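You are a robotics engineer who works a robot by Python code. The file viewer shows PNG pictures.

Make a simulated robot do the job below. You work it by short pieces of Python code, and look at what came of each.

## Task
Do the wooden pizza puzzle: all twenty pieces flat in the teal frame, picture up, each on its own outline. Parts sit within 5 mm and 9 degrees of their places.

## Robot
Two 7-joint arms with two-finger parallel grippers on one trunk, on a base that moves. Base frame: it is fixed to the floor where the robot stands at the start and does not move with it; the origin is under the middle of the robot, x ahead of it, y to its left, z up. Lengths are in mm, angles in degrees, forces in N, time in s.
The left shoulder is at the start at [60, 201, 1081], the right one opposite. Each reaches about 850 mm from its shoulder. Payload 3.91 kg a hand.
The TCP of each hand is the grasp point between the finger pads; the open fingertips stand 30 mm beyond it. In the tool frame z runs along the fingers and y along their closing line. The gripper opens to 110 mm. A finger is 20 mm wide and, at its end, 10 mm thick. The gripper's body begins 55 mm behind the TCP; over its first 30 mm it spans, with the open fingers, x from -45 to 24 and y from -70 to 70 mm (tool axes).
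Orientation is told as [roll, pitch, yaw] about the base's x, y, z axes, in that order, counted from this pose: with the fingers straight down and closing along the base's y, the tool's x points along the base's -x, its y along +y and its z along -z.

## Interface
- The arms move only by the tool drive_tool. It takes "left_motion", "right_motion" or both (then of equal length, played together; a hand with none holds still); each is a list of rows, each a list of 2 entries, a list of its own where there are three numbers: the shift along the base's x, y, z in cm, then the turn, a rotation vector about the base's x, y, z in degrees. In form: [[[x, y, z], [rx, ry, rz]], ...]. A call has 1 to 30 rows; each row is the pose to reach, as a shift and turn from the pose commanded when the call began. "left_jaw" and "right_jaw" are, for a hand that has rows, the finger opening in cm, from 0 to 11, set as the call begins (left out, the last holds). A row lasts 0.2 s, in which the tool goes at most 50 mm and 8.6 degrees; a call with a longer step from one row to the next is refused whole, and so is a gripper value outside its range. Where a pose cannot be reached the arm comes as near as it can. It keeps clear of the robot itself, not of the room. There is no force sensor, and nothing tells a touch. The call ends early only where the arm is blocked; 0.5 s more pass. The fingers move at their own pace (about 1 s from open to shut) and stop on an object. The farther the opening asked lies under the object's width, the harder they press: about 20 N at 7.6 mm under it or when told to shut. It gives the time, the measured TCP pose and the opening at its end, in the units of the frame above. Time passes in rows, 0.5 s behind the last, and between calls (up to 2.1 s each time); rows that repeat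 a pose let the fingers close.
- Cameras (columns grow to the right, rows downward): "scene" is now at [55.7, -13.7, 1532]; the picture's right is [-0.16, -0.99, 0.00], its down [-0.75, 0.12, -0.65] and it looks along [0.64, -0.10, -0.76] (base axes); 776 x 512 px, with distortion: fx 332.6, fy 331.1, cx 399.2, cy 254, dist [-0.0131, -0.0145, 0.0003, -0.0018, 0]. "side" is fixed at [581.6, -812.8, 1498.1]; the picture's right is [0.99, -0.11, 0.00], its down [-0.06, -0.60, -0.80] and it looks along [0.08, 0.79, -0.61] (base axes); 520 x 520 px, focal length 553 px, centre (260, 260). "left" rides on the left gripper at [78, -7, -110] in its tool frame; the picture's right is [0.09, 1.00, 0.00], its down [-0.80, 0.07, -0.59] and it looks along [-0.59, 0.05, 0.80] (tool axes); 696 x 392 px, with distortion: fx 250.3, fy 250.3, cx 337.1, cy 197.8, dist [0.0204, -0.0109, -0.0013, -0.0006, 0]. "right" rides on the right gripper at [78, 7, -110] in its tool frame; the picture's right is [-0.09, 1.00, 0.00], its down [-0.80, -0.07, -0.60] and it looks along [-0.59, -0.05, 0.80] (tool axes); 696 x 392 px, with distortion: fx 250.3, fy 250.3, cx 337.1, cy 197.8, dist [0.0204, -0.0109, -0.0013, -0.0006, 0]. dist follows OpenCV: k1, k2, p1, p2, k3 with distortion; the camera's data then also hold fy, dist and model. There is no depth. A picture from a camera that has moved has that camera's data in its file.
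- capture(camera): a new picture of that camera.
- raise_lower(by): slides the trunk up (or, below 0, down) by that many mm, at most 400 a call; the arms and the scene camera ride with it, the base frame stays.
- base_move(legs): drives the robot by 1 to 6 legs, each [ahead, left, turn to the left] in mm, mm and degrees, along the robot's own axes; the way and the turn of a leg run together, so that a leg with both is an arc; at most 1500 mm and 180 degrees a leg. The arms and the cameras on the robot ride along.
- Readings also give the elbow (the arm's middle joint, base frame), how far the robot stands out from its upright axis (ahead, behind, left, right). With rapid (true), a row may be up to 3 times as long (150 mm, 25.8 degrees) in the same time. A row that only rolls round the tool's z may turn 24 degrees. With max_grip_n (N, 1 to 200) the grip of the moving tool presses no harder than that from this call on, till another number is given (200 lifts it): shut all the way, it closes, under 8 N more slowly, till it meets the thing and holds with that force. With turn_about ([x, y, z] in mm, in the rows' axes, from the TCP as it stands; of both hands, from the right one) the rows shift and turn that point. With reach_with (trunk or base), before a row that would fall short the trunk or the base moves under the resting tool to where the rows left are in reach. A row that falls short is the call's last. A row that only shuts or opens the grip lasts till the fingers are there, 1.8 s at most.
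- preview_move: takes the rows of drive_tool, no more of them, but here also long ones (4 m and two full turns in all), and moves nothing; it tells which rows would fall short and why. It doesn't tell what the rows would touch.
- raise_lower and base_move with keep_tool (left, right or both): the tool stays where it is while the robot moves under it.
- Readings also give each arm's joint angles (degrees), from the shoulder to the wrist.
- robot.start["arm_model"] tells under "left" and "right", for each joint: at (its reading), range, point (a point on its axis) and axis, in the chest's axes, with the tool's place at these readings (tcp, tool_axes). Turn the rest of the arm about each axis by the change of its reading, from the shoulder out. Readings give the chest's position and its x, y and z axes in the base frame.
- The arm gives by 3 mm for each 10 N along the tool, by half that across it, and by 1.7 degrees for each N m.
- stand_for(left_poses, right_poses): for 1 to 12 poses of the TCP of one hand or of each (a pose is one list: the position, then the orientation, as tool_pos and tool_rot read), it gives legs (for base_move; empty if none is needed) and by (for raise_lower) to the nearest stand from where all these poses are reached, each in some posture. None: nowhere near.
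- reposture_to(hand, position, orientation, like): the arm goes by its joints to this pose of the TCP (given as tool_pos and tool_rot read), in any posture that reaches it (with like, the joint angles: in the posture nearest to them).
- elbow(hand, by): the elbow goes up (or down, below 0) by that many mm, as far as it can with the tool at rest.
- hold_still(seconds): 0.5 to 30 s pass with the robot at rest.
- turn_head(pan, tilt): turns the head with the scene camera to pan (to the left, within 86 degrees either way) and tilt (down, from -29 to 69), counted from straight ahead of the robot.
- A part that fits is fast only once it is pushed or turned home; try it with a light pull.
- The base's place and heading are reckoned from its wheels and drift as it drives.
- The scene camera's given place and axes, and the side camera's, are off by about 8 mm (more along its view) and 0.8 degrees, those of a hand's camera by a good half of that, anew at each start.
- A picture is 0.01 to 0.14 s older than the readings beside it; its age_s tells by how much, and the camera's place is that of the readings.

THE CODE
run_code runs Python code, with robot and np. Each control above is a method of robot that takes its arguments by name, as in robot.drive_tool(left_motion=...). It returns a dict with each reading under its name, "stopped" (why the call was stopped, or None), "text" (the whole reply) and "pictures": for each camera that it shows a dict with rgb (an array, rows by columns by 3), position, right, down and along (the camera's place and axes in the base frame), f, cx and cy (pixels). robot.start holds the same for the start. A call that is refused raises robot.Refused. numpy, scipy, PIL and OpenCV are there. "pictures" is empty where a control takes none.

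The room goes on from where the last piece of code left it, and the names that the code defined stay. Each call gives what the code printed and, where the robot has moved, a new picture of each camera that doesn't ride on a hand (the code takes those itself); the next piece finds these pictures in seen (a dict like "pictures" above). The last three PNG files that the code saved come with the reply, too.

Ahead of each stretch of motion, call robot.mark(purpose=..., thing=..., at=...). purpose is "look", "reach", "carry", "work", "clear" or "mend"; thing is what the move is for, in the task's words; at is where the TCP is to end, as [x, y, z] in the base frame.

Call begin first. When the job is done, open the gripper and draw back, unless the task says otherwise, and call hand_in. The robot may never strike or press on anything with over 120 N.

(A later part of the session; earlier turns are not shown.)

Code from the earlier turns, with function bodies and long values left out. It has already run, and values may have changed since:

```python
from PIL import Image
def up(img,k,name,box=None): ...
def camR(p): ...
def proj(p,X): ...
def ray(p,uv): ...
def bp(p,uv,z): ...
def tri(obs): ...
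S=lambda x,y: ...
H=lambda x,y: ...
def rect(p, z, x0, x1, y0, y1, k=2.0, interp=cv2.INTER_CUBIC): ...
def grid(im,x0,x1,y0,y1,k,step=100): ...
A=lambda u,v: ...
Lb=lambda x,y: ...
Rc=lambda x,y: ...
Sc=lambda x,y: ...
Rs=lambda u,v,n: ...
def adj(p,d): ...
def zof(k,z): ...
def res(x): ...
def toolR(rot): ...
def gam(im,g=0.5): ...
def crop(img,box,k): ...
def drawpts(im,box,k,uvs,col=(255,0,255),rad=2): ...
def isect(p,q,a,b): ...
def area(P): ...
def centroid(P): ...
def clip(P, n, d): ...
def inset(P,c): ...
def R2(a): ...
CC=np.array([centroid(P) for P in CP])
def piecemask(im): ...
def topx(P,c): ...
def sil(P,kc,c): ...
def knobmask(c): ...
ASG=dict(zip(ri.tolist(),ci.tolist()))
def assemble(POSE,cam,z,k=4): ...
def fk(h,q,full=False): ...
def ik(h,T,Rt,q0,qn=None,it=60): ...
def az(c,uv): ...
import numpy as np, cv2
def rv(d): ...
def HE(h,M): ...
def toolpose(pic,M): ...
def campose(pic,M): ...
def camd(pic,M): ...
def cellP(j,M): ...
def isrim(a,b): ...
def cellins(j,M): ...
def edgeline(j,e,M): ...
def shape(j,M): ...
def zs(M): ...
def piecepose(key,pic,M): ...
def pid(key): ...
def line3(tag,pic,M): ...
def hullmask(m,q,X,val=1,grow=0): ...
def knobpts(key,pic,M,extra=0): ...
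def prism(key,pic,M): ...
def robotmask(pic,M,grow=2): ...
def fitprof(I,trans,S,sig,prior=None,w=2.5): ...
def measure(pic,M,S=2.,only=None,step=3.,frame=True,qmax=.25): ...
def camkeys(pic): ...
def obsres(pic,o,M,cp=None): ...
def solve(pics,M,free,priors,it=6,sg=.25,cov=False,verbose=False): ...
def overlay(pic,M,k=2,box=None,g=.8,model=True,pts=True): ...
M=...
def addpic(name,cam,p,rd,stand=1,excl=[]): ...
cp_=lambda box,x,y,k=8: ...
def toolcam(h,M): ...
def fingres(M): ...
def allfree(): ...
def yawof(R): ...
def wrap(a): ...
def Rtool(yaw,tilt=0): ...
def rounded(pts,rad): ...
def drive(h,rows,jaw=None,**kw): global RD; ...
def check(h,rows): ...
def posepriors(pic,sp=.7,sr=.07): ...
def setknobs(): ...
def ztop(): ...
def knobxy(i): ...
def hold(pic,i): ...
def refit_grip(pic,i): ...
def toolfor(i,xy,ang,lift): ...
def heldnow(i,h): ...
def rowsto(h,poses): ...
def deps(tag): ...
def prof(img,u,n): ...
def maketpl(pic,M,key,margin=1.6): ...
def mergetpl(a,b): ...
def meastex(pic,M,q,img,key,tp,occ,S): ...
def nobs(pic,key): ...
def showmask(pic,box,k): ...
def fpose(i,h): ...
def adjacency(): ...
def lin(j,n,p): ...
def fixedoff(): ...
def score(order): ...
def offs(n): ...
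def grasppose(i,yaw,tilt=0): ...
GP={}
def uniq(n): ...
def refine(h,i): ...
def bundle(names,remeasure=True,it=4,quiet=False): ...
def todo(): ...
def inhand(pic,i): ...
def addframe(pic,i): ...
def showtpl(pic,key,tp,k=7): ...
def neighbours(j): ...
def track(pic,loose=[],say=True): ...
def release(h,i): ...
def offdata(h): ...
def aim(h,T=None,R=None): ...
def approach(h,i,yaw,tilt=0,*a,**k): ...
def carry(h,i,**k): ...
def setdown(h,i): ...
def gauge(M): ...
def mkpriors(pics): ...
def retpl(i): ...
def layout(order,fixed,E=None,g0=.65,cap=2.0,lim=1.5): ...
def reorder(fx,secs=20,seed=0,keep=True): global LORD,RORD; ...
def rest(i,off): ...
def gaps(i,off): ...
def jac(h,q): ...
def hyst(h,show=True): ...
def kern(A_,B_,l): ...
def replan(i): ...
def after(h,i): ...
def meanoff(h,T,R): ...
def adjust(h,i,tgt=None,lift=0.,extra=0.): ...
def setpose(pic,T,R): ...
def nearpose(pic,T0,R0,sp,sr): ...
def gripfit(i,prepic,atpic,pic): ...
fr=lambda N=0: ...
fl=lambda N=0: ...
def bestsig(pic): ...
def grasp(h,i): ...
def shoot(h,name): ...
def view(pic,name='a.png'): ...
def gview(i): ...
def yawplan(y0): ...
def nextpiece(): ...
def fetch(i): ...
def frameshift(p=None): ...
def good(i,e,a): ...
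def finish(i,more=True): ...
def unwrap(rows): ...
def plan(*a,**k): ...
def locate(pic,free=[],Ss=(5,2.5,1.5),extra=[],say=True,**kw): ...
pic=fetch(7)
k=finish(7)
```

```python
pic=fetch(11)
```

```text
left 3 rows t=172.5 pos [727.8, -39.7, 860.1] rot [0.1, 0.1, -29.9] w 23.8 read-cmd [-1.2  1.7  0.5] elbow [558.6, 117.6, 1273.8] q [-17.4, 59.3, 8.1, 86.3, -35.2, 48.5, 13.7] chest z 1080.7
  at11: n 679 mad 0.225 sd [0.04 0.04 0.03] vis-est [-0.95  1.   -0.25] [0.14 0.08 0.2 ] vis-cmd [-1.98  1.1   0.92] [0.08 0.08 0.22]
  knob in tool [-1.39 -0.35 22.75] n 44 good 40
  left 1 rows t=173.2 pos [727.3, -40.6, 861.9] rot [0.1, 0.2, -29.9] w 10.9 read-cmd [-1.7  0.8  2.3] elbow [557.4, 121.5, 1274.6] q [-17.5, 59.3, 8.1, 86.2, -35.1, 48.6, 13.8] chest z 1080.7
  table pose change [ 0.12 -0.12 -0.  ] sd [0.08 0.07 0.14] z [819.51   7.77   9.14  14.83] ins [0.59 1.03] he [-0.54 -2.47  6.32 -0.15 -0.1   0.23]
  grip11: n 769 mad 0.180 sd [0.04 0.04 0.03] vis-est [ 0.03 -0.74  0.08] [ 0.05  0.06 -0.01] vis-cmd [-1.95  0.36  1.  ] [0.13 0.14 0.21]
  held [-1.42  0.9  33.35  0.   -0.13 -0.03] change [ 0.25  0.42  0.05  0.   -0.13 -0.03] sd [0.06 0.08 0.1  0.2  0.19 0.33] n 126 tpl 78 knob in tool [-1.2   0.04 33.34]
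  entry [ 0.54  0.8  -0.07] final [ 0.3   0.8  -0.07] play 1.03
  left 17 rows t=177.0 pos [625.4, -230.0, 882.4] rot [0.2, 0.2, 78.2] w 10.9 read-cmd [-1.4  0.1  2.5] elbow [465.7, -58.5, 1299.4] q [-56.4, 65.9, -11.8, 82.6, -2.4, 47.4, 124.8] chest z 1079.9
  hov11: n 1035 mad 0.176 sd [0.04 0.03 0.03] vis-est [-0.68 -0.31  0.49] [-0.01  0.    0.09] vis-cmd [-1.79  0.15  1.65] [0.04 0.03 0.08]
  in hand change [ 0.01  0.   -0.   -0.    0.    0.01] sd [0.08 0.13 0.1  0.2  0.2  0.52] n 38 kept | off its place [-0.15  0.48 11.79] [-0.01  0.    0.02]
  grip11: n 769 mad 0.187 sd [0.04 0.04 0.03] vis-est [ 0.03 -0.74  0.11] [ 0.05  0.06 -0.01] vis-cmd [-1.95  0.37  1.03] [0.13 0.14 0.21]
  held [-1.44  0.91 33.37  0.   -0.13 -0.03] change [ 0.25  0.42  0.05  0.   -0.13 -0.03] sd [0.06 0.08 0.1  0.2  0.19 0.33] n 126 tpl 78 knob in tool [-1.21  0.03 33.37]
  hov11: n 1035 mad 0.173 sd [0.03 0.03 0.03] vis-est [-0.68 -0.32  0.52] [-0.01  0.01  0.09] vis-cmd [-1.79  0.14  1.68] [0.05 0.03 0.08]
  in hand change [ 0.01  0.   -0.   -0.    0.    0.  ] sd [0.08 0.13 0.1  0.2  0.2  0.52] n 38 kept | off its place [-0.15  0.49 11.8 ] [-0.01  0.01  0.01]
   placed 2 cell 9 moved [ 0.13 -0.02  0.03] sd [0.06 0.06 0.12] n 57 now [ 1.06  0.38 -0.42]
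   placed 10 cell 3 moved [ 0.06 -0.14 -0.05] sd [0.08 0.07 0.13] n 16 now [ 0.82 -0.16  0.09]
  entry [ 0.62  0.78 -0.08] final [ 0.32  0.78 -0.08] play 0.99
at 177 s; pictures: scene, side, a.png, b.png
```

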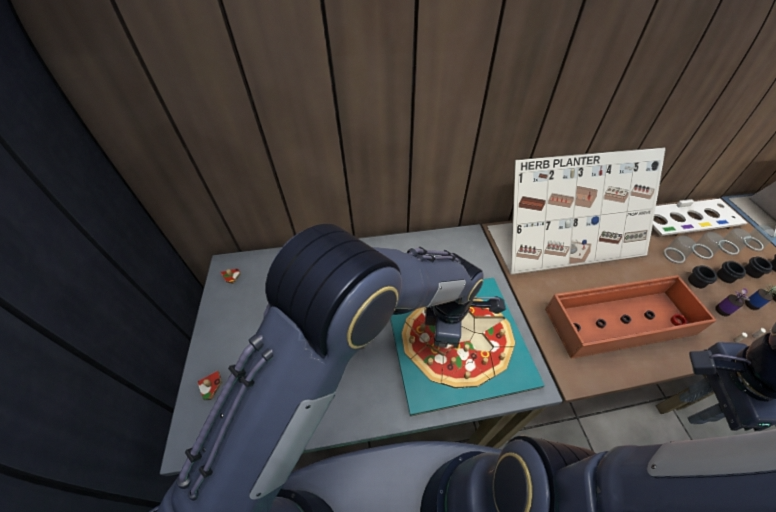

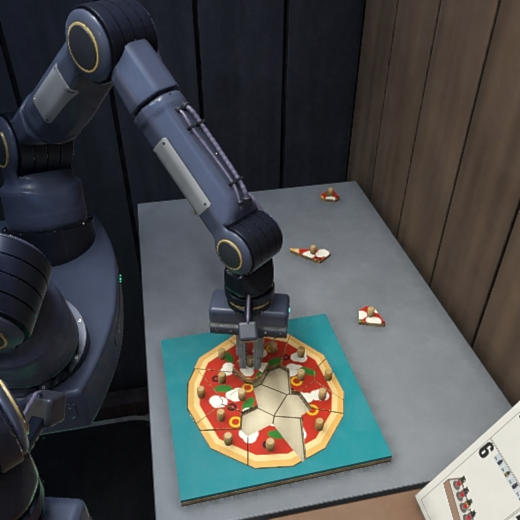

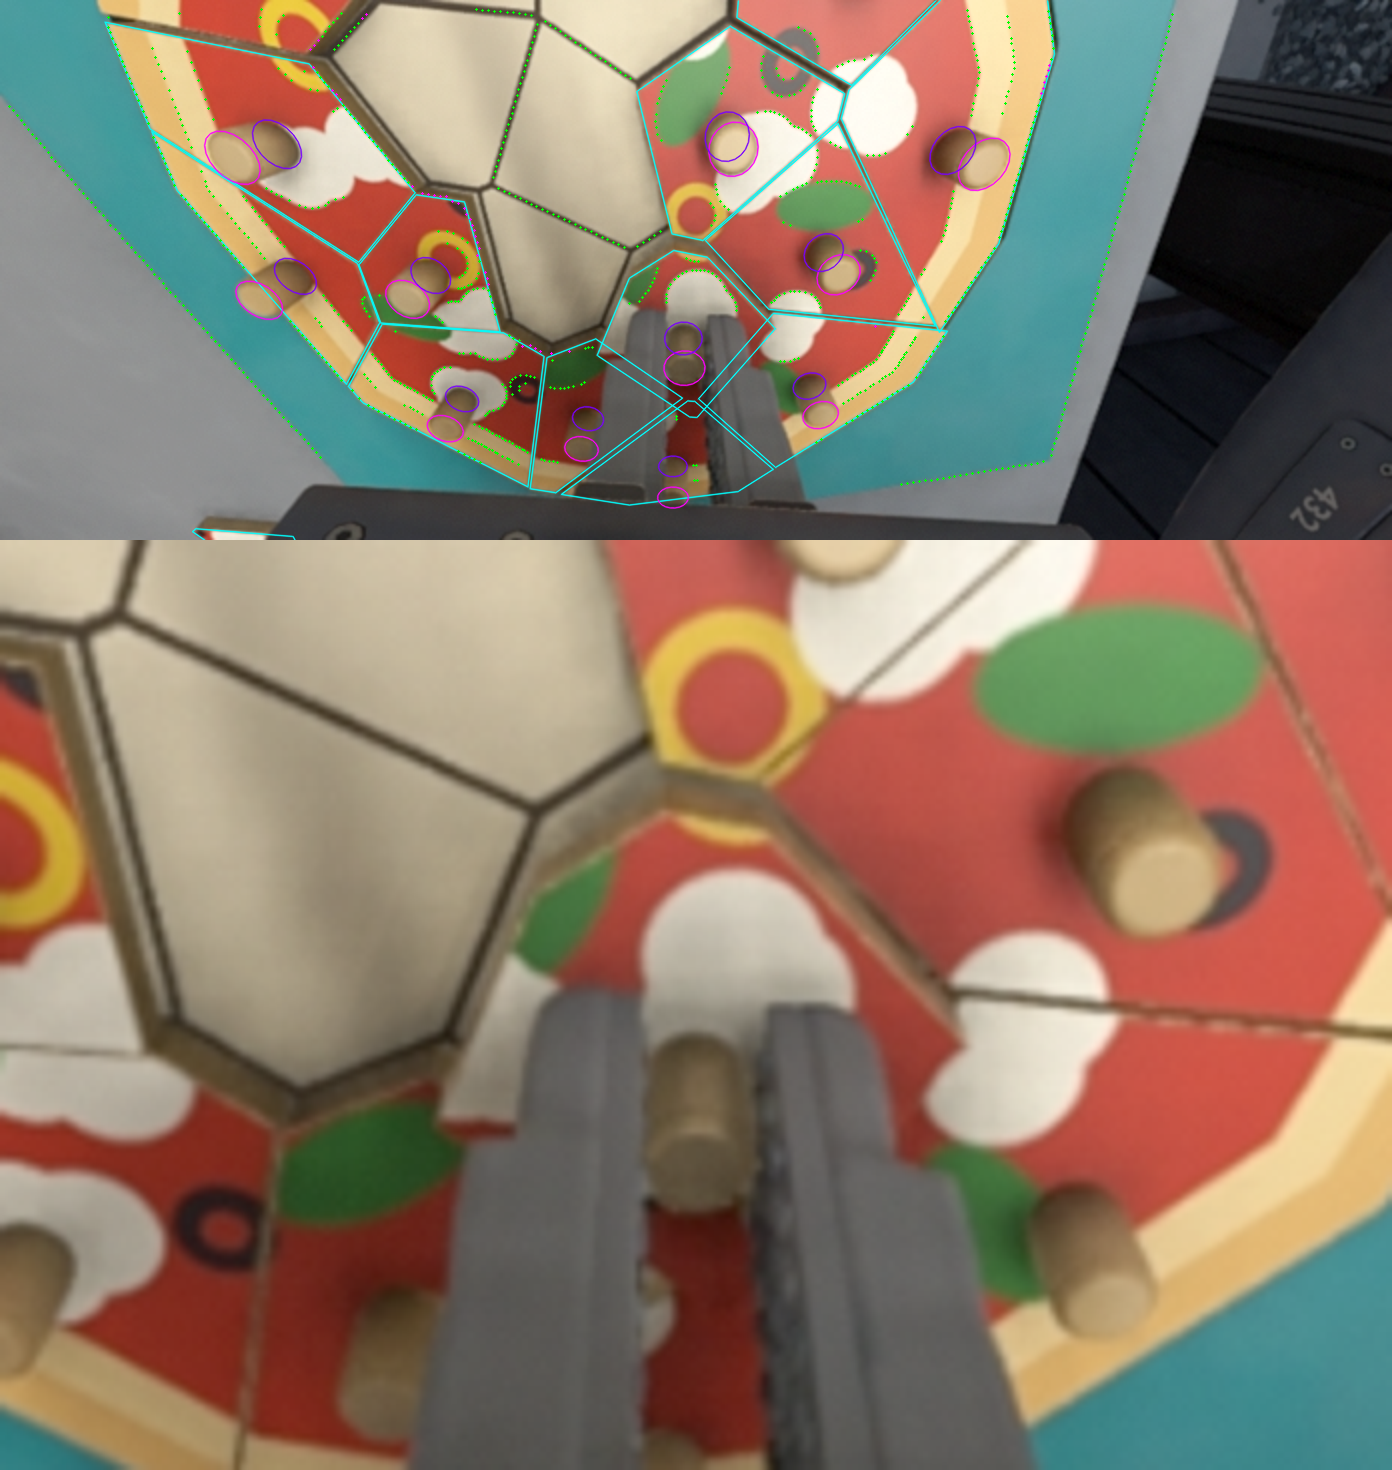

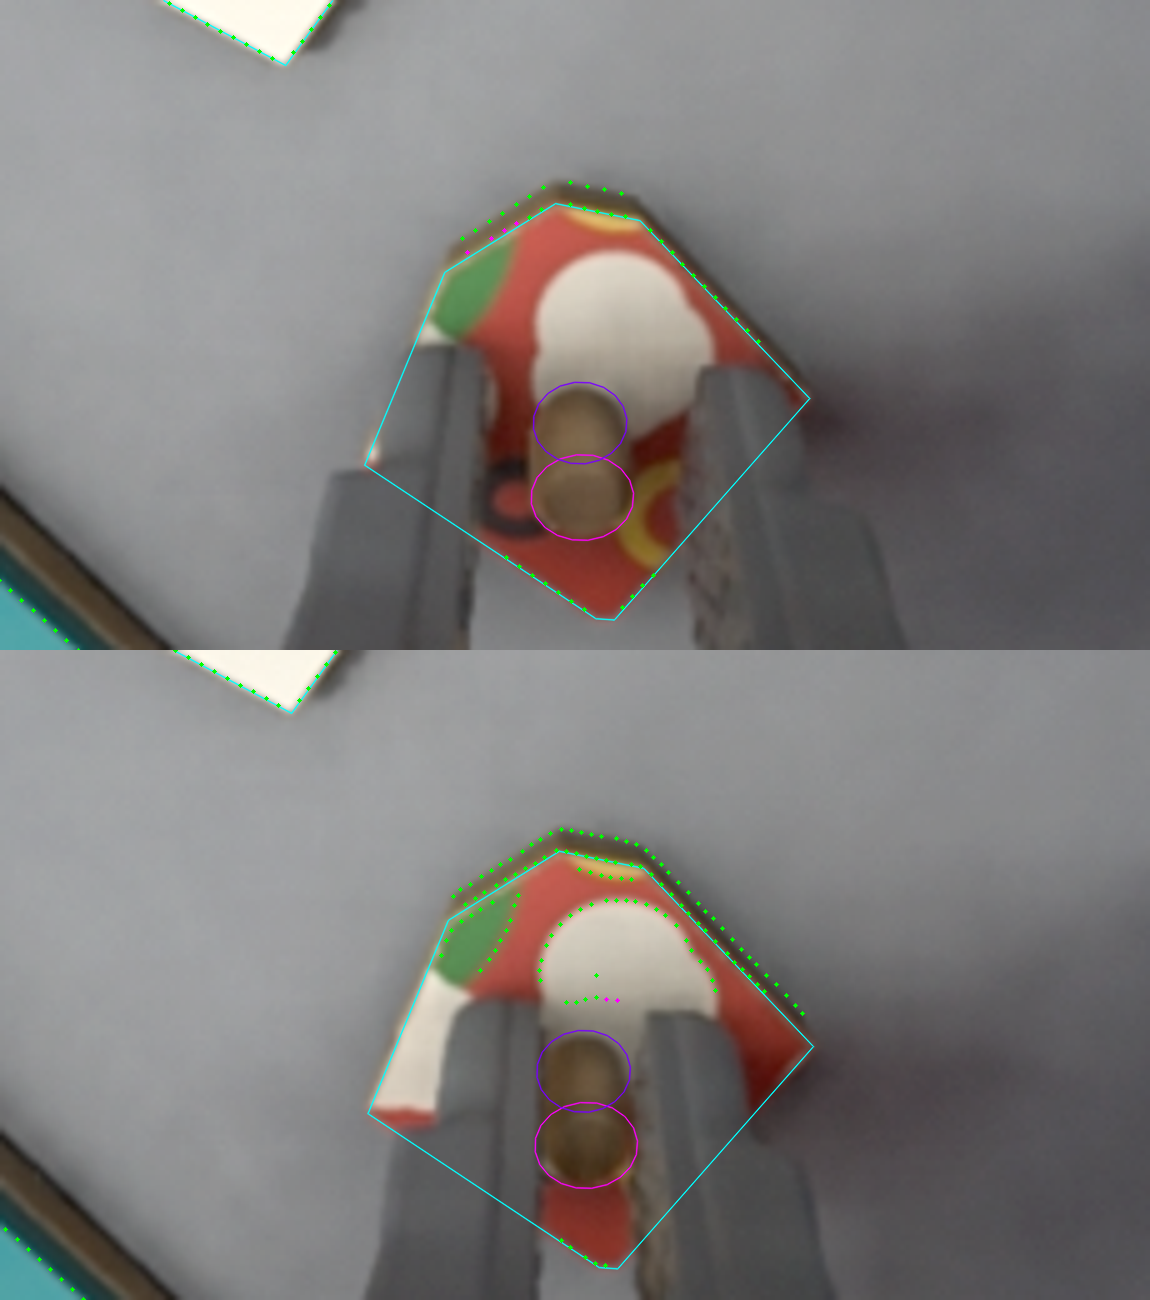

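```python
track(pic,[9,18,12,10]); replan(11); ent=GP[11]['ent']
for d in ([0,0,0],[.6,0,0],[-.6,0,0],[0,.6,0],[0,-.6,0]): print(d,gaps(11,ent+np.array(d)))
def lowin(i,lift=5.2,h='left'):
    print('  mean offset',aim(h).round(2)); j=ASG[i]; g=GP[i]; ent=g['ent']; at=lambda o,l:toolfor(i,CC[j]+o[:2],o[2],l)
    drive(h,rowsto(h,[at(ent,9.8),at(ent,7.8),at(ent,lift)]))
    pic=shoot(h,uniq(f'low{i}')); g['set']=pic; e,a=inhand(pic,i); print('  wanted',ent.round(2),'gaps',gaps(i,np.r_[e[:2],a[2]])); view(pic); return e,a
e,a=lowin(11)
```

```text
entry [ 0.59  0.88 -0.26] final [ 0.36  0.88 -0.26] play 1.02
[0, 0, 0] {12: 1.02, 11: 1.14, 10: 1.5, 9: 1.02, 18: 1.02}
[0.6, 0, 0] {12: 0.58, 11: 1.02, 10: 1.96, 9: 1.5, 18: 1.21}
[-0.6, 0, 0] {12: 1.46, 11: 1.27, 10: 1.05, 9: 0.54, 18: 0.83}
[0, 0.6, 0] {12: 0.61, 11: 0.56, 10: 1.11, 9: 1.38, 18: 1.59}
[0, -0.6, 0] {12: 1.43, 11: 1.73, 10: 1.89, 9: 0.66, 18: 0.45}
  mean offset [-1.13  0.45  1.18  0.01 -0.06 -0.  ]
  left 3 rows t=177.9 pos [627.5, -229.6, 873.9] rot [0.3, 0.1, 77.9] w 10.9 read-cmd [0.6 0.5 0.1] elbow [473.1, -59.4, 1292.7] q [-55.3, 66.8, -10.6, 82.3, -3.9, 46.8, 125.6] chest z 1082.2
  low11: n 1010 mad 0.170 sd [0.03 0.03 0.03] vis-est [ 0.48 -0.27 -0.53] [0.07 0.11 0.1 ] vis-cmd [-0.65  0.18  0.65] [0.08 0.05 0.09]
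  in hand change [ 0.    0.01  0.   -0.    0.   -0.  ] sd [0.08 0.13 0.1  0.2  0.2  0.52] n 38 kept | off its place [1.   0.65 4.67] [ 0.07  0.11 -0.17]
  wanted [ 0.59  0.88 -0.26] gaps {12: 0.84, 11: 1.29, 10: 1.93, 9: 1.19, 18: 0.95}
at 178 s; pictures: scene, side, a.png
```

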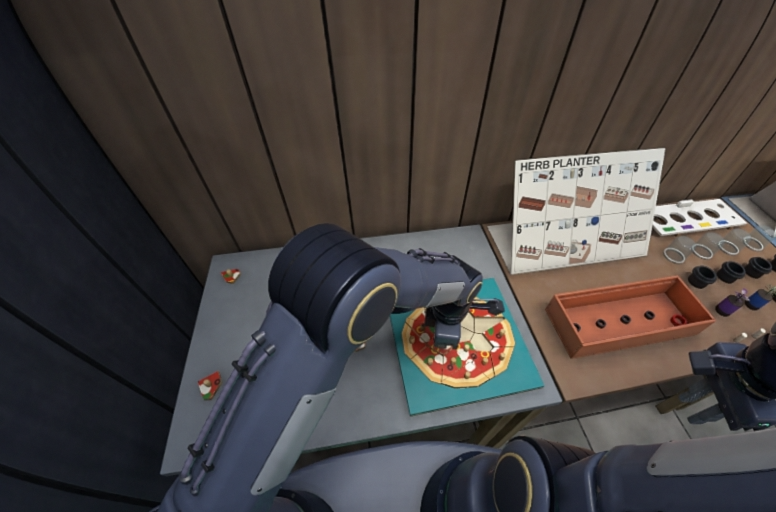

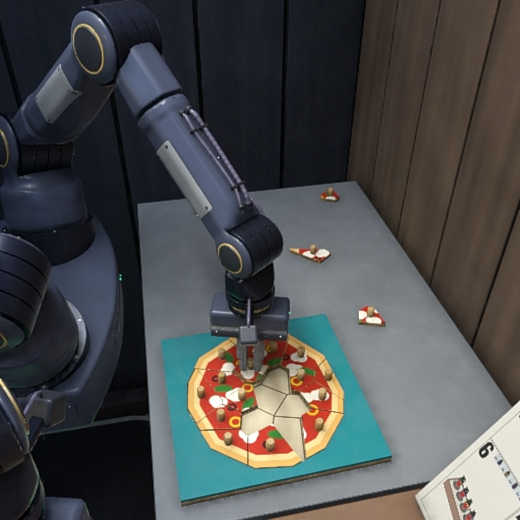

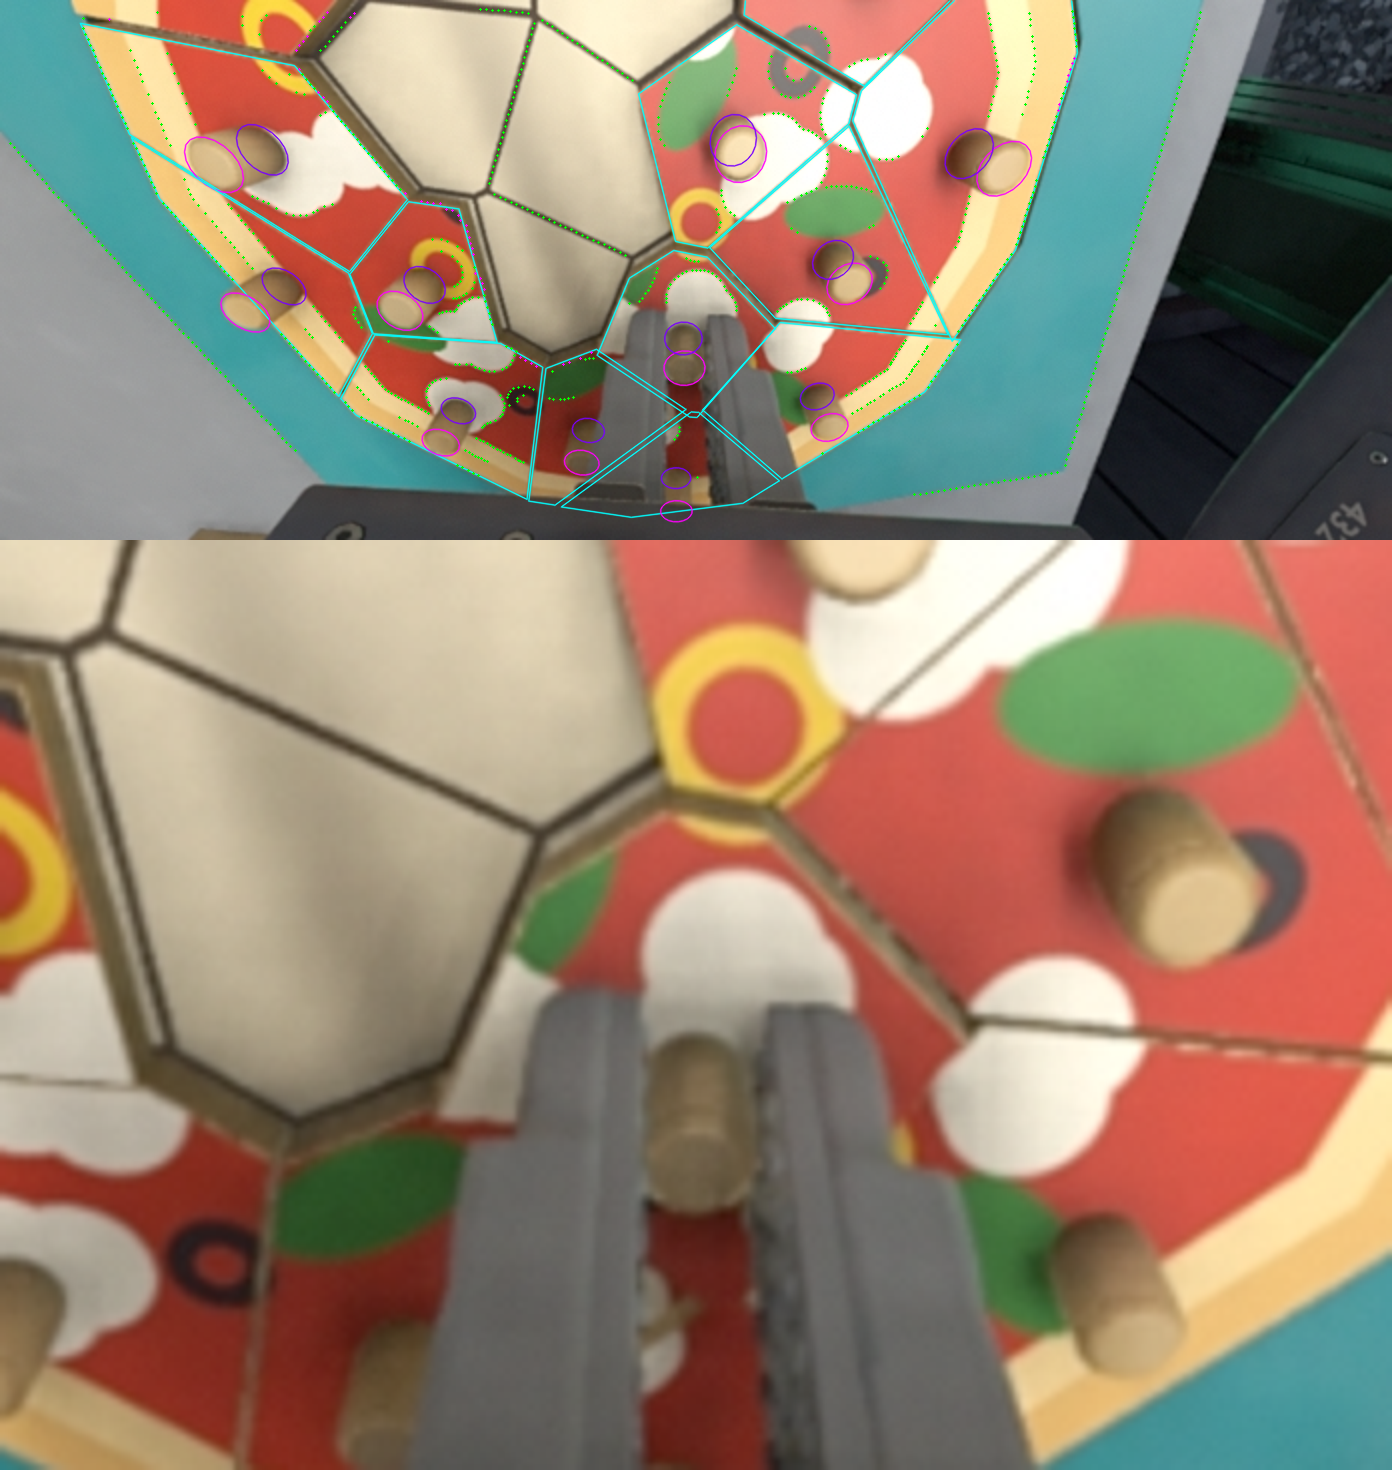

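```python
def finish2(i,more=True,h='left'):
    print('  mean offset',aim(h).round(2)); j=ASG[i]; g=GP[i]; ent,fin=g['ent'],g['fin']; at=lambda o,l:toolfor(i,CC[j]+o[:2],o[2],l)
    drive(h,rowsto(h,[at((ent+fin)/2,2),at(fin,-.1)]))
    pic=shoot(h,uniq(f'set{i}')); g['set']=pic; e,a=inhand(pic,i); print('  wanted',fin.round(2))
    e,a=after(h,i)
    if not good(i,e,a): print('NOT RELEASED'); return None
    release(h,i)
    if more:
        k,pic=nextpiece(); Image.fromarray(overlay(pic,M,2,(0,0,696,280))).save('c.png'); return k
GP[11]['fin']=np.array([0.2,0.9,-.2]); k=finish2(11); print(k)
```

```text
mean offset [-1.04  0.4   1.08  0.01 -0.05  0.  ]
  left 2 rows t=178.6 pos [625.5, -229.7, 868.9] rot [0.2, 0.2, 77.9] w 10.9 read-cmd [-0.9  0.3  0.3] elbow [473.3, -61.5, 1291.6] q [-55.2, 67.3, -10.6, 82.4, -3.9, 46.1, 125.6] chest z 1082.2
  set11: n 1003 mad 0.170 sd [0.03 0.03 0.02] vis-est [ 0.47  0.2  -0.04] [0.07 0.08 0.04] vis-cmd [-0.57  0.6   1.04] [0.09 0.03 0.04]
  in hand change [ 0.    0.   -0.   -0.    0.    0.02] sd [0.08 0.13 0.1  0.2  0.2  0.53] n 38 kept | off its place [ 0.62  1.14 -0.14] [ 0.07  0.08 -0.16]
  wanted [ 0.2  0.9 -0.2]
   placed 7 cell 12 moved [ 0.16 -0.02 -0.08] sd [0.36 0.11 0.62] n 16 now [ 1.31  0.14 -0.34]
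  now [ 0.64  1.13 -0.15] [ 0.06  0.08 -0.17] gaps {12: 0.86, 11: 0.82, 10: 1.29, 9: 1.18, 18: 1.29} rest (0.2, [(17, 1.57)]) planned (0.2, [(17, 1.57)])
  left 1 rows t=179.5 pos [626.5, -228.4, 870.3] rot [0.3, 0.1, 77.9] w 23.9 read-cmd [0.1 1.6 1.7] elbow [473.0, -61.4, 1291.4] q [-55.2, 67.4, -10.6, 82.4, -3.9, 46.1, 125.6] chest z 1082.1
  rel11: n 1014 mad 0.168 sd [0.03 0.03 0.02] vis-est [-0.12 -0.09 -0.61] [ 0.02  0.03 -0.  ] vis-cmd [-0.67  0.51  0.42] [0.09 0.06 0.03]
  released: off [ 0.61  1.13 -0.21] shift [-0.03 -0.   -0.03] sd [0.07 0.06 0.22] n 65
   placed 13 cell 11 moved [-0.03  0.14  0.17] sd [0.24 0.13 0.5 ] n 23 now [0.28 1.08 0.29]
  plan [(4, 30, np.float64(-18.1), 12), (9, -50, np.float64(125.9), 76), (15, 70, np.float64(-64.0), 6), (12, 10, np.float64(-87.9), -78), (8, -55, np.float64(132.8), 78)]
  left 10 rows t=182.0 pos [851.1, -119.5, 887.1] rot [0.1, -0.1, 30.1] w 23.9 read-cmd [-0.2 -1.   0.3] elbow [584.0, 20.3, 1183.4] q [-27.5, 80.7, -2.7, 36.3, -16.0, 72.9, 57.8] chest z 1082.1
  pre4: n 204 mad 0.239 sd [0.09 0.17 0.3 ] vis-est [ 0.4  -1.15 -0.41] [ 0.2  -0.03  0.16] vis-cmd [-0.7  -0.92  0.61] [ 0.2  -0.04  0.19]
  piece 4 moved in model [ 0.06  0.1  -0.02] n 36 mad 0.22
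4
at 182 s; pictures: scene, side, a.png, c.png
```

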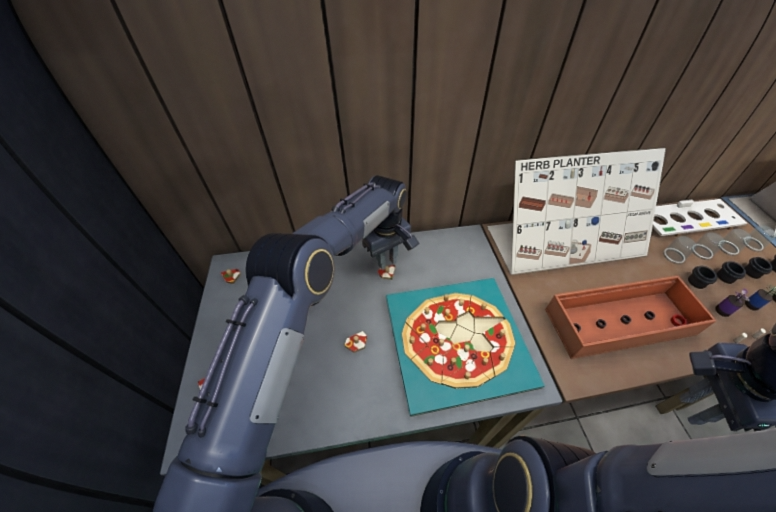

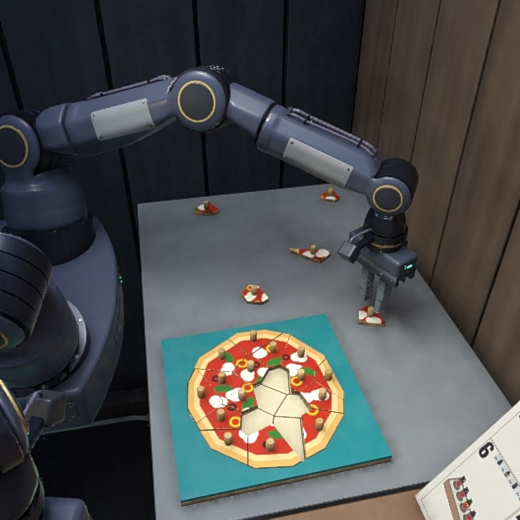

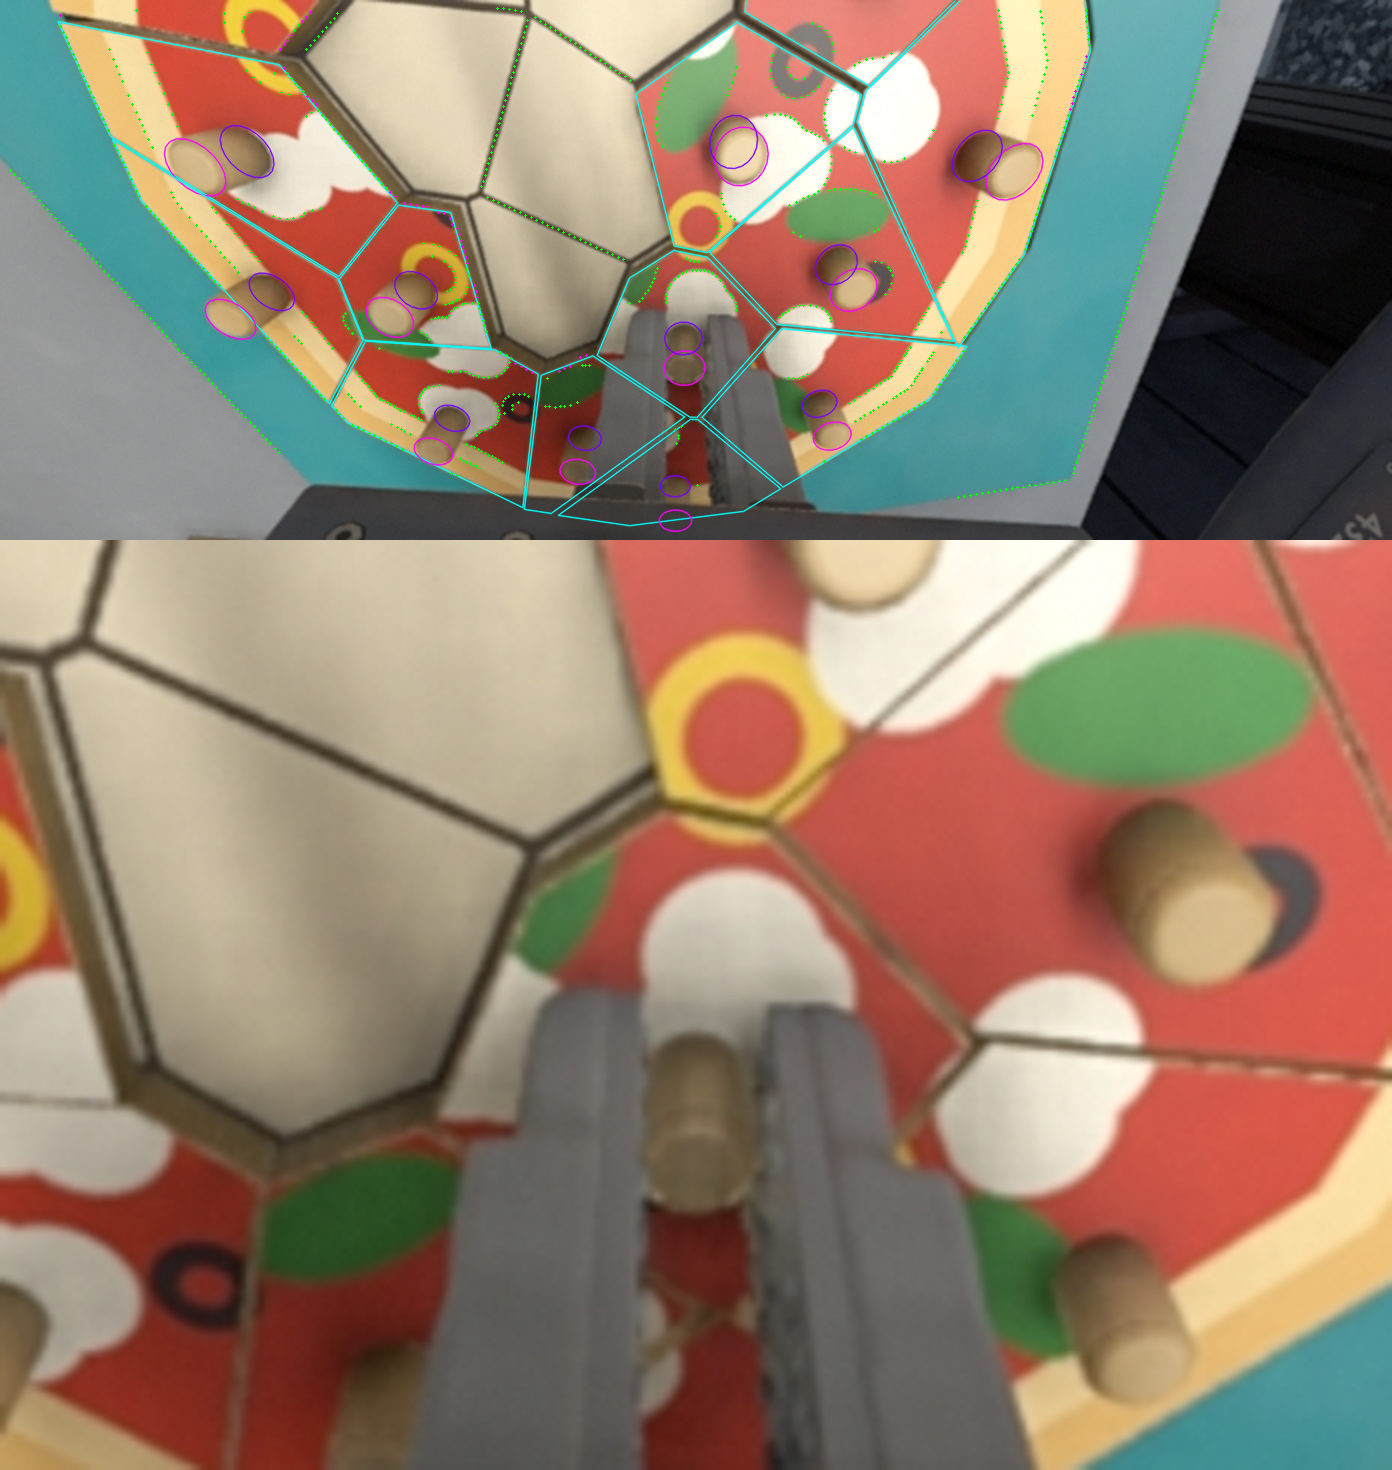

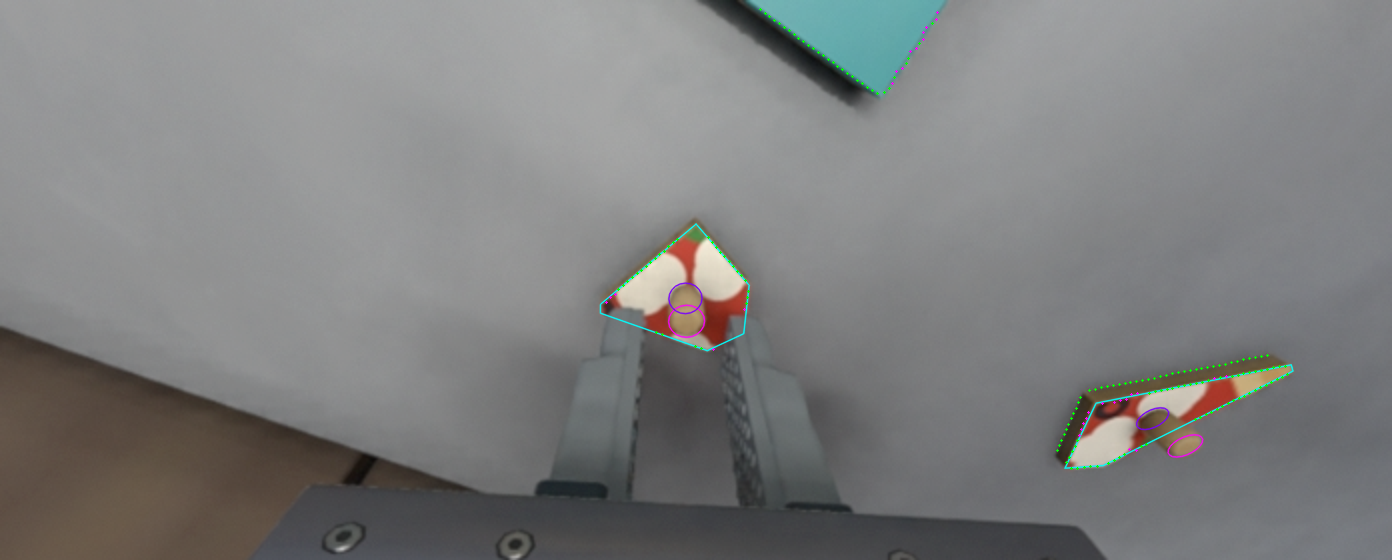

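```python
for i_,yq in ((4,12),(9,76),(15,6),(12,-78),(8,78)):
    j=ASG[i_]; out=[]
    for k_ in range(20):
        if k_==j: continue
        d=(CC[k_]-CC[j])@R2(yq); q=np.maximum(np.abs(d)-[10,24],0); out.append((round(float(np.linalg.norm(q)-6),1),k_))
    print(i_,j,sorted(out)[:3])
pic=fetch(4)
```

```text
4 15 [(10.4, 16), (16.0, 13), (20.3, 19)]
9 4 [(9.1, 3), (17.6, 5), (22.5, 17)]
15 16 [(8.6, 15), (16.4, 17), (16.7, 14)]
12 17 [(18.4, 7), (20.0, 16), (22.9, 6)]
8 14 [(8.4, 16), (12.9, 2), (27.4, 3)]
  left 3 rows t=183.6 pos [850.4, -118.4, 862.0] rot [0.0, -0.1, 30.1] w 23.9 read-cmd [-0.9 -0.1  2.2] elbow [584.4, 23.0, 1174.0] q [-26.8, 82.7, -3.0, 37.0, -16.1, 70.1, 57.8] chest z 1082.1
  at4: n 211 mad 0.250 sd [0.06 0.12 0.23] vis-est [ 0.01 -0.07  0.59] [ 0.22 -0.09  0.26] vis-cmd [-1.07  0.1   1.59] [ 0.23 -0.1   0.29]
  knob in tool [ 0.11 -0.06 23.59] n 39 good 34
  left 1 rows t=184.4 pos [851.2, -119.7, 861.3] rot [0.1, -0.1, 30.1] w 10.7 read-cmd [-0.1 -1.4  1.5] elbow [592.0, 16.2, 1173.0] q [-26.9, 82.8, -3.0, 36.6, -16.1, 70.4, 57.9] chest z 1082.1
  table pose change [-0.03 -0.02  0.02] sd [0.07 0.08 0.12] z [819.49   7.78   9.16  14.85] ins [0.58 1.04] he [-0.54 -2.49  6.38 -0.15 -0.1   0.22]
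  grip4: n 263 mad 0.198 sd [0.06 0.13 0.25] vis-est [-0.01 -0.8   0.11] [ 0.06  0.04 -0.03] vis-cmd [-1.08 -0.71  1.71] [ 0.29 -0.06  0.26]
  held [ 0.2   0.27 34.21  0.08  0.01 -0.01] change [-0.37  0.13  0.07  0.08  0.01 -0.01] sd [0.12 0.08 0.27 0.21 0.21 0.32] n 89 tpl 37 knob in tool [-0.21  0.06 34.21]
  entry [ 0.49 -1.12 -0.  ] final [ 0.49  0.6  -0.  ] play 2.0
  left 10 rows t=186.7 pos [665.4, -248.2, 881.0] rot [0.3, -0.1, 12.2] w 10.7 read-cmd [-1.6  0.5  0.2] elbow [514.9, -37.3, 1266.1] q [-46.0, 70.6, 2.0, 70.6, -18.9, 55.4, 66.9] chest z 1079.7
  hov4: n 1224 mad 0.184 sd [0.03 0.02 0.02] vis-est [-1.06 -0.32 -0.55] [-0.12  0.26  0.13] vis-cmd [-2.05 -0.    0.57] [-0.1   0.19  0.16]
  in hand change [-0.04 -0.01 -0.    0.01 -0.    0.2 ] sd [0.1  0.15 0.1  0.2  0.2  0.58] n 23 kept | off its place [-0.72 -1.51 10.75] [-0.12  0.26  0.13]
  grip4: n 263 mad 0.198 sd [0.06 0.13 0.25] vis-est [-0.   -0.82  0.11] [ 0.06  0.05 -0.03] vis-cmd [-1.07 -0.72  1.7 ] [ 0.29 -0.06  0.26]
  held [ 0.2   0.28 34.22  0.08  0.01 -0.01] change [-0.37  0.13  0.08  0.08  0.01 -0.01] sd [0.12 0.08 0.27 0.21 0.21 0.32] n 89 tpl 37 knob in tool [-0.22  0.06 34.22]
  hov4: n 1224 mad 0.187 sd [0.03 0.02 0.02] vis-est [-1.06 -0.32 -0.56] [-0.11  0.26  0.13] vis-cmd [-2.05 -0.    0.57] [-0.09  0.19  0.16]
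  in hand change [-0.04 -0.01 -0.    0.01 -0.    0.2 ] sd [0.1  0.15 0.1  0.2  0.2  0.58] n 23 kept | off its place [-0.71 -1.5  10.73] [-0.12  0.26  0.13]
   placed 18 cell 5 moved [-0.05  0.12  0.07] sd [0.06 0.04 0.11] n 155 now [-0.21 -0.39 -0.17]
  entry [ 0.42 -1.09 -0.  ] final [ 0.42  0.62 -0.  ] play 2.0
at 187 s; pictures: scene, side, a.png, b.png
```

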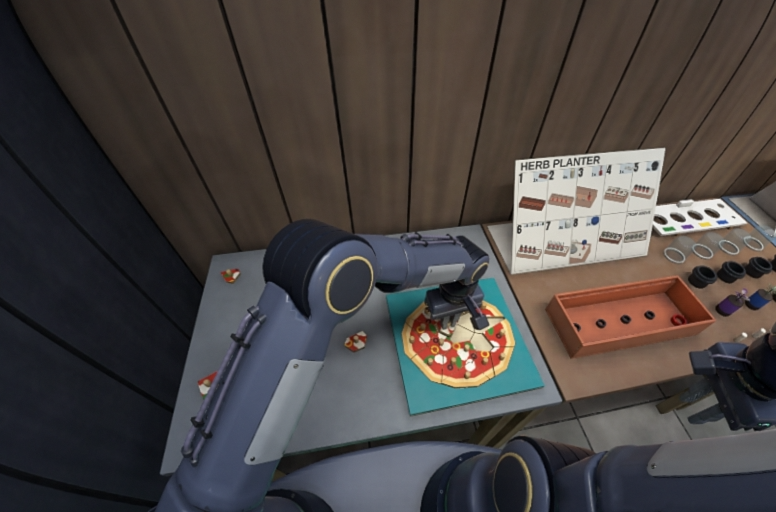

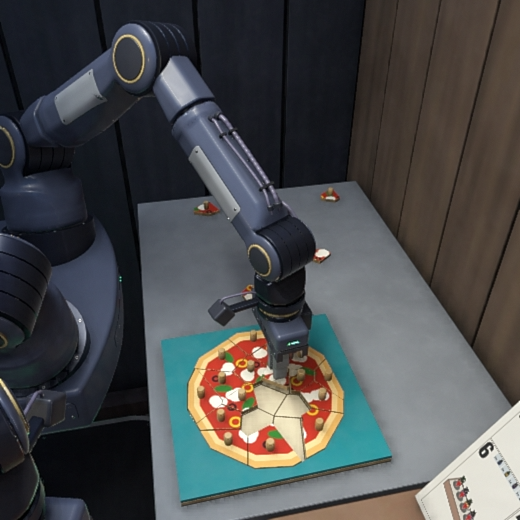

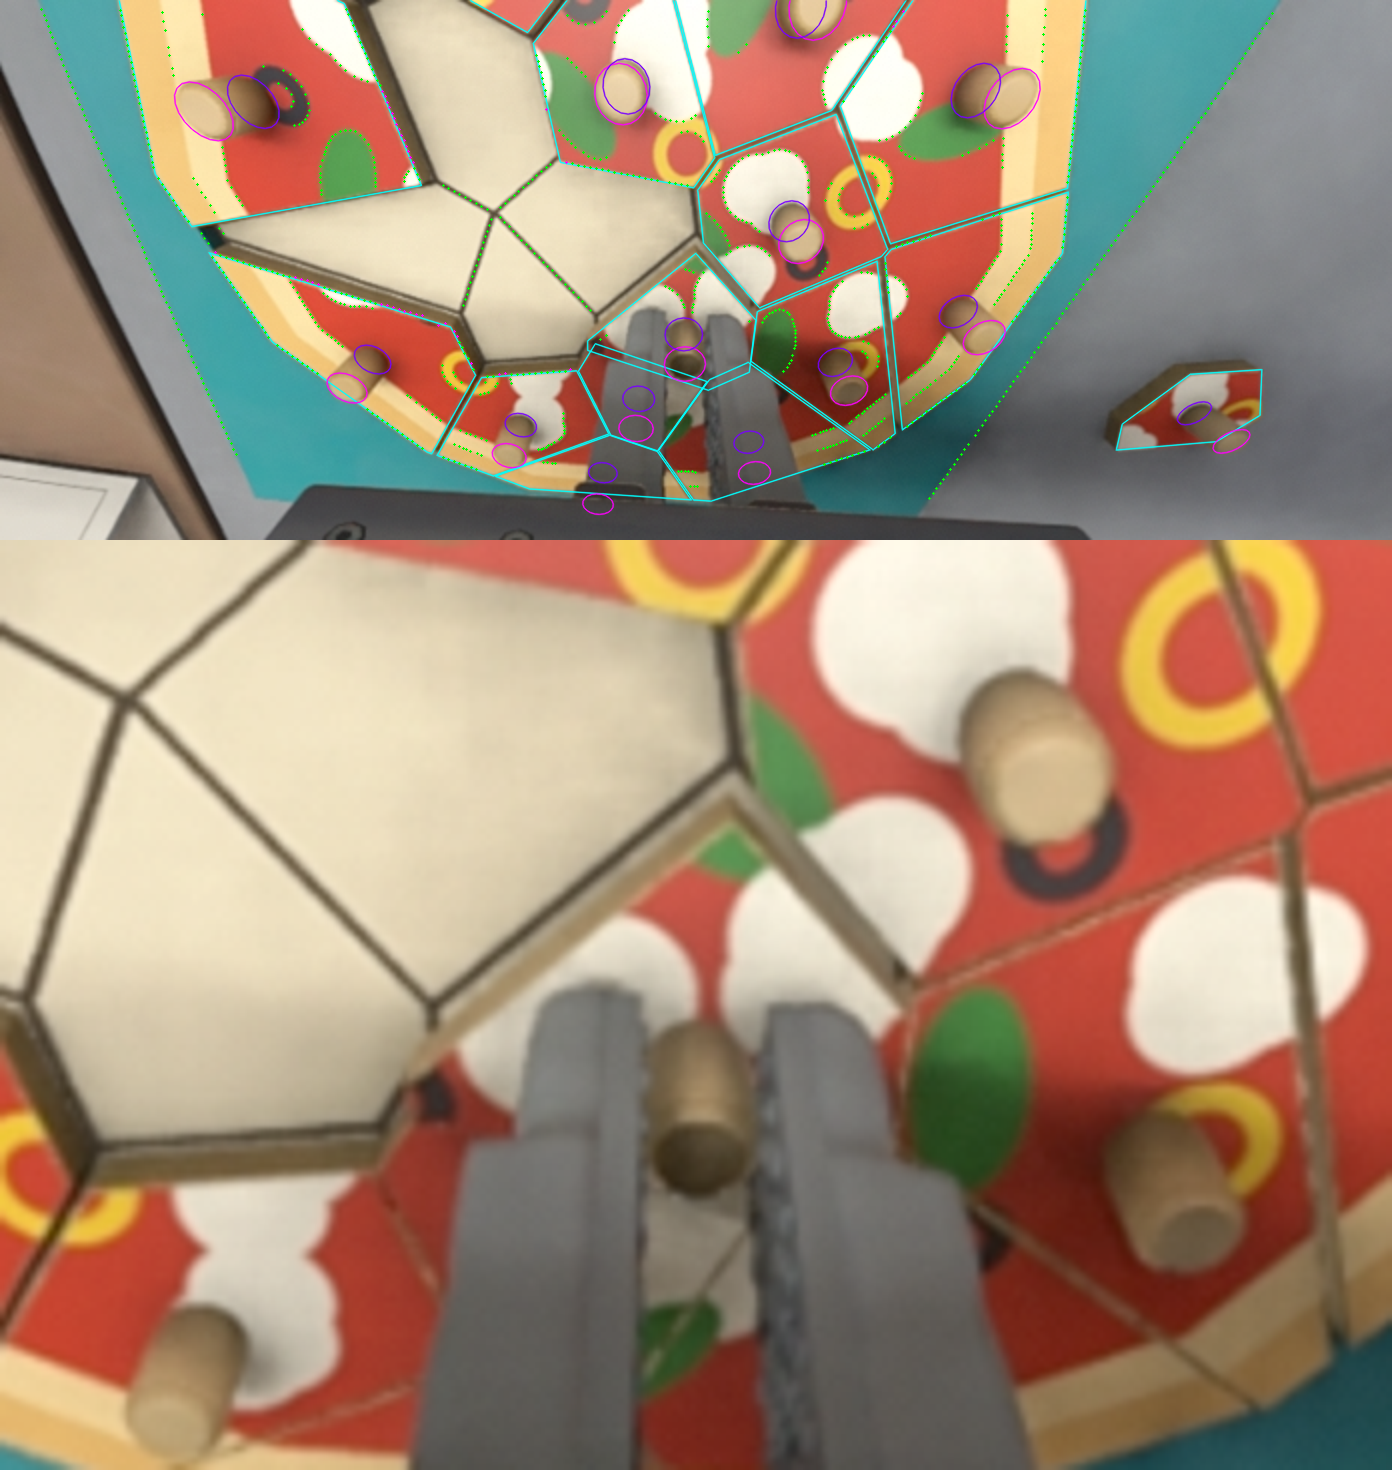

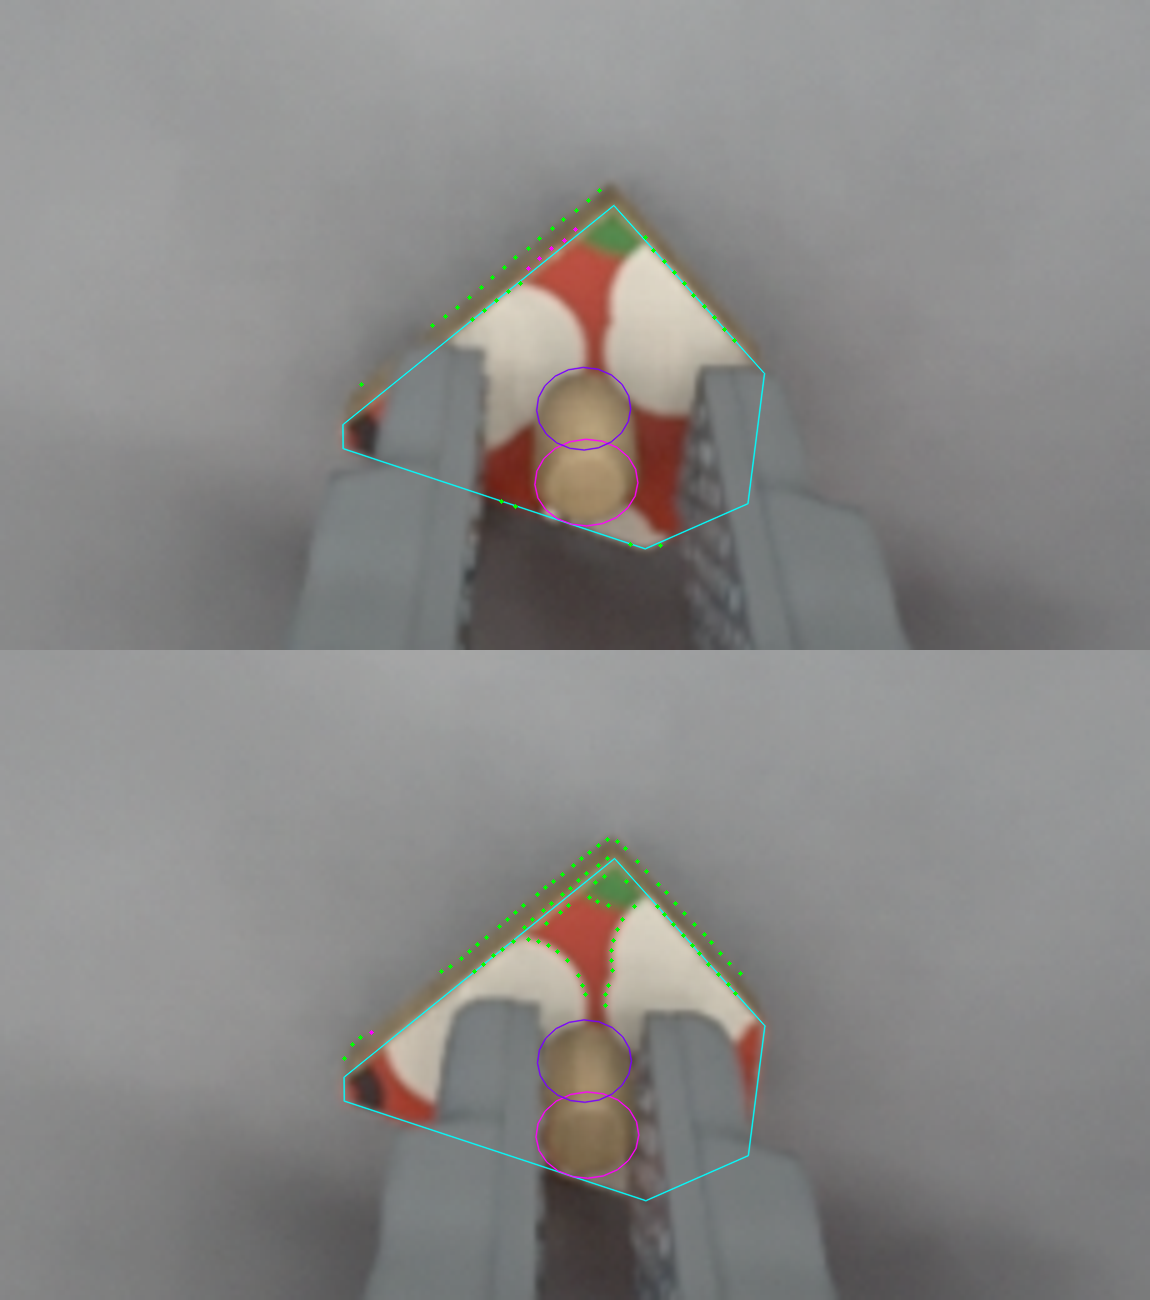

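```python
def plays(i,off):
    fx=fixedoff(); fx[ASG[i]]=np.array(off,float); od=[k for k in todo() if k!=ASG[i]]
    if not od: return {}
    c,L=layout(od,fx); return round(c,2),{j:round(float(v[2]),2) for j,v in L.items()}
for off in ([.42,.62,0],[1,.9,0],[1.2,1.1,0],[.9,.4,0],[.2,0,0]): print(off,gaps(4,np.array(off)),plays(4,off))
print({j:v.round(2).tolist() for j,v in fixedoff().items()})
```

```text
[0.42, 0.62, 0] {0: 0.77, 12: 0.35, 19: 1.17, 13: 2.29} (0.18, {4: 2.0, 16: 2.0, 17: 1.54, 14: 1.67})
[1, 0.9, 0] {0: 0.17, 12: 0.24, 19: 1.52, 13: 1.74} (0.17, {4: 2.0, 16: 2.0, 17: 1.54, 14: 1.71})
[1.2, 1.1, 0] {0: -0.12, 12: 0.11, 19: 1.59, 13: 1.56} (0.16, {4: 2.0, 16: 2.0, 17: 1.54, 14: 1.72})
[0.9, 0.4, 0] {0: 0.59, 12: 0.7, 19: 1.69, 13: 1.8} (0.2, {4: 2.0, 16: 2.0, 17: 1.54, 14: 1.52})
[0.2, 0, 0] {0: 1.37, 12: 0.89, 19: 1.3, 13: 2.46} (0.23, {4: 2.0, 16: 2.0, 17: 1.54, 14: 1.39})
{6: [-0.8, -0.46, 0.17], 18: [0.66, 0.95, -0.15], 9: [1.08, 0.36, -0.42], 13: [1.61, 0.46, -0.02], 0: [0.85, -0.26, -0.04], 2: [0.84, 0.71, 0.02], 12: [1.25, 0.08, -0.16], 3: [0.86, -0.29, 0.05], 19: [0.58, 1.14, -0.22], 11: [0.24, 1.08, 0.12], 10: [-0.05, 0.89, -0.62], 7: [-0.46, 0.42, -0.16], 8: [1.13, 0.93, -1.18], 5: [-0.21, -0.39, -0.17], 1: [0.64, 0.17, -0.21]}
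at 187 s; pictures: none, as the robot has not moved
```

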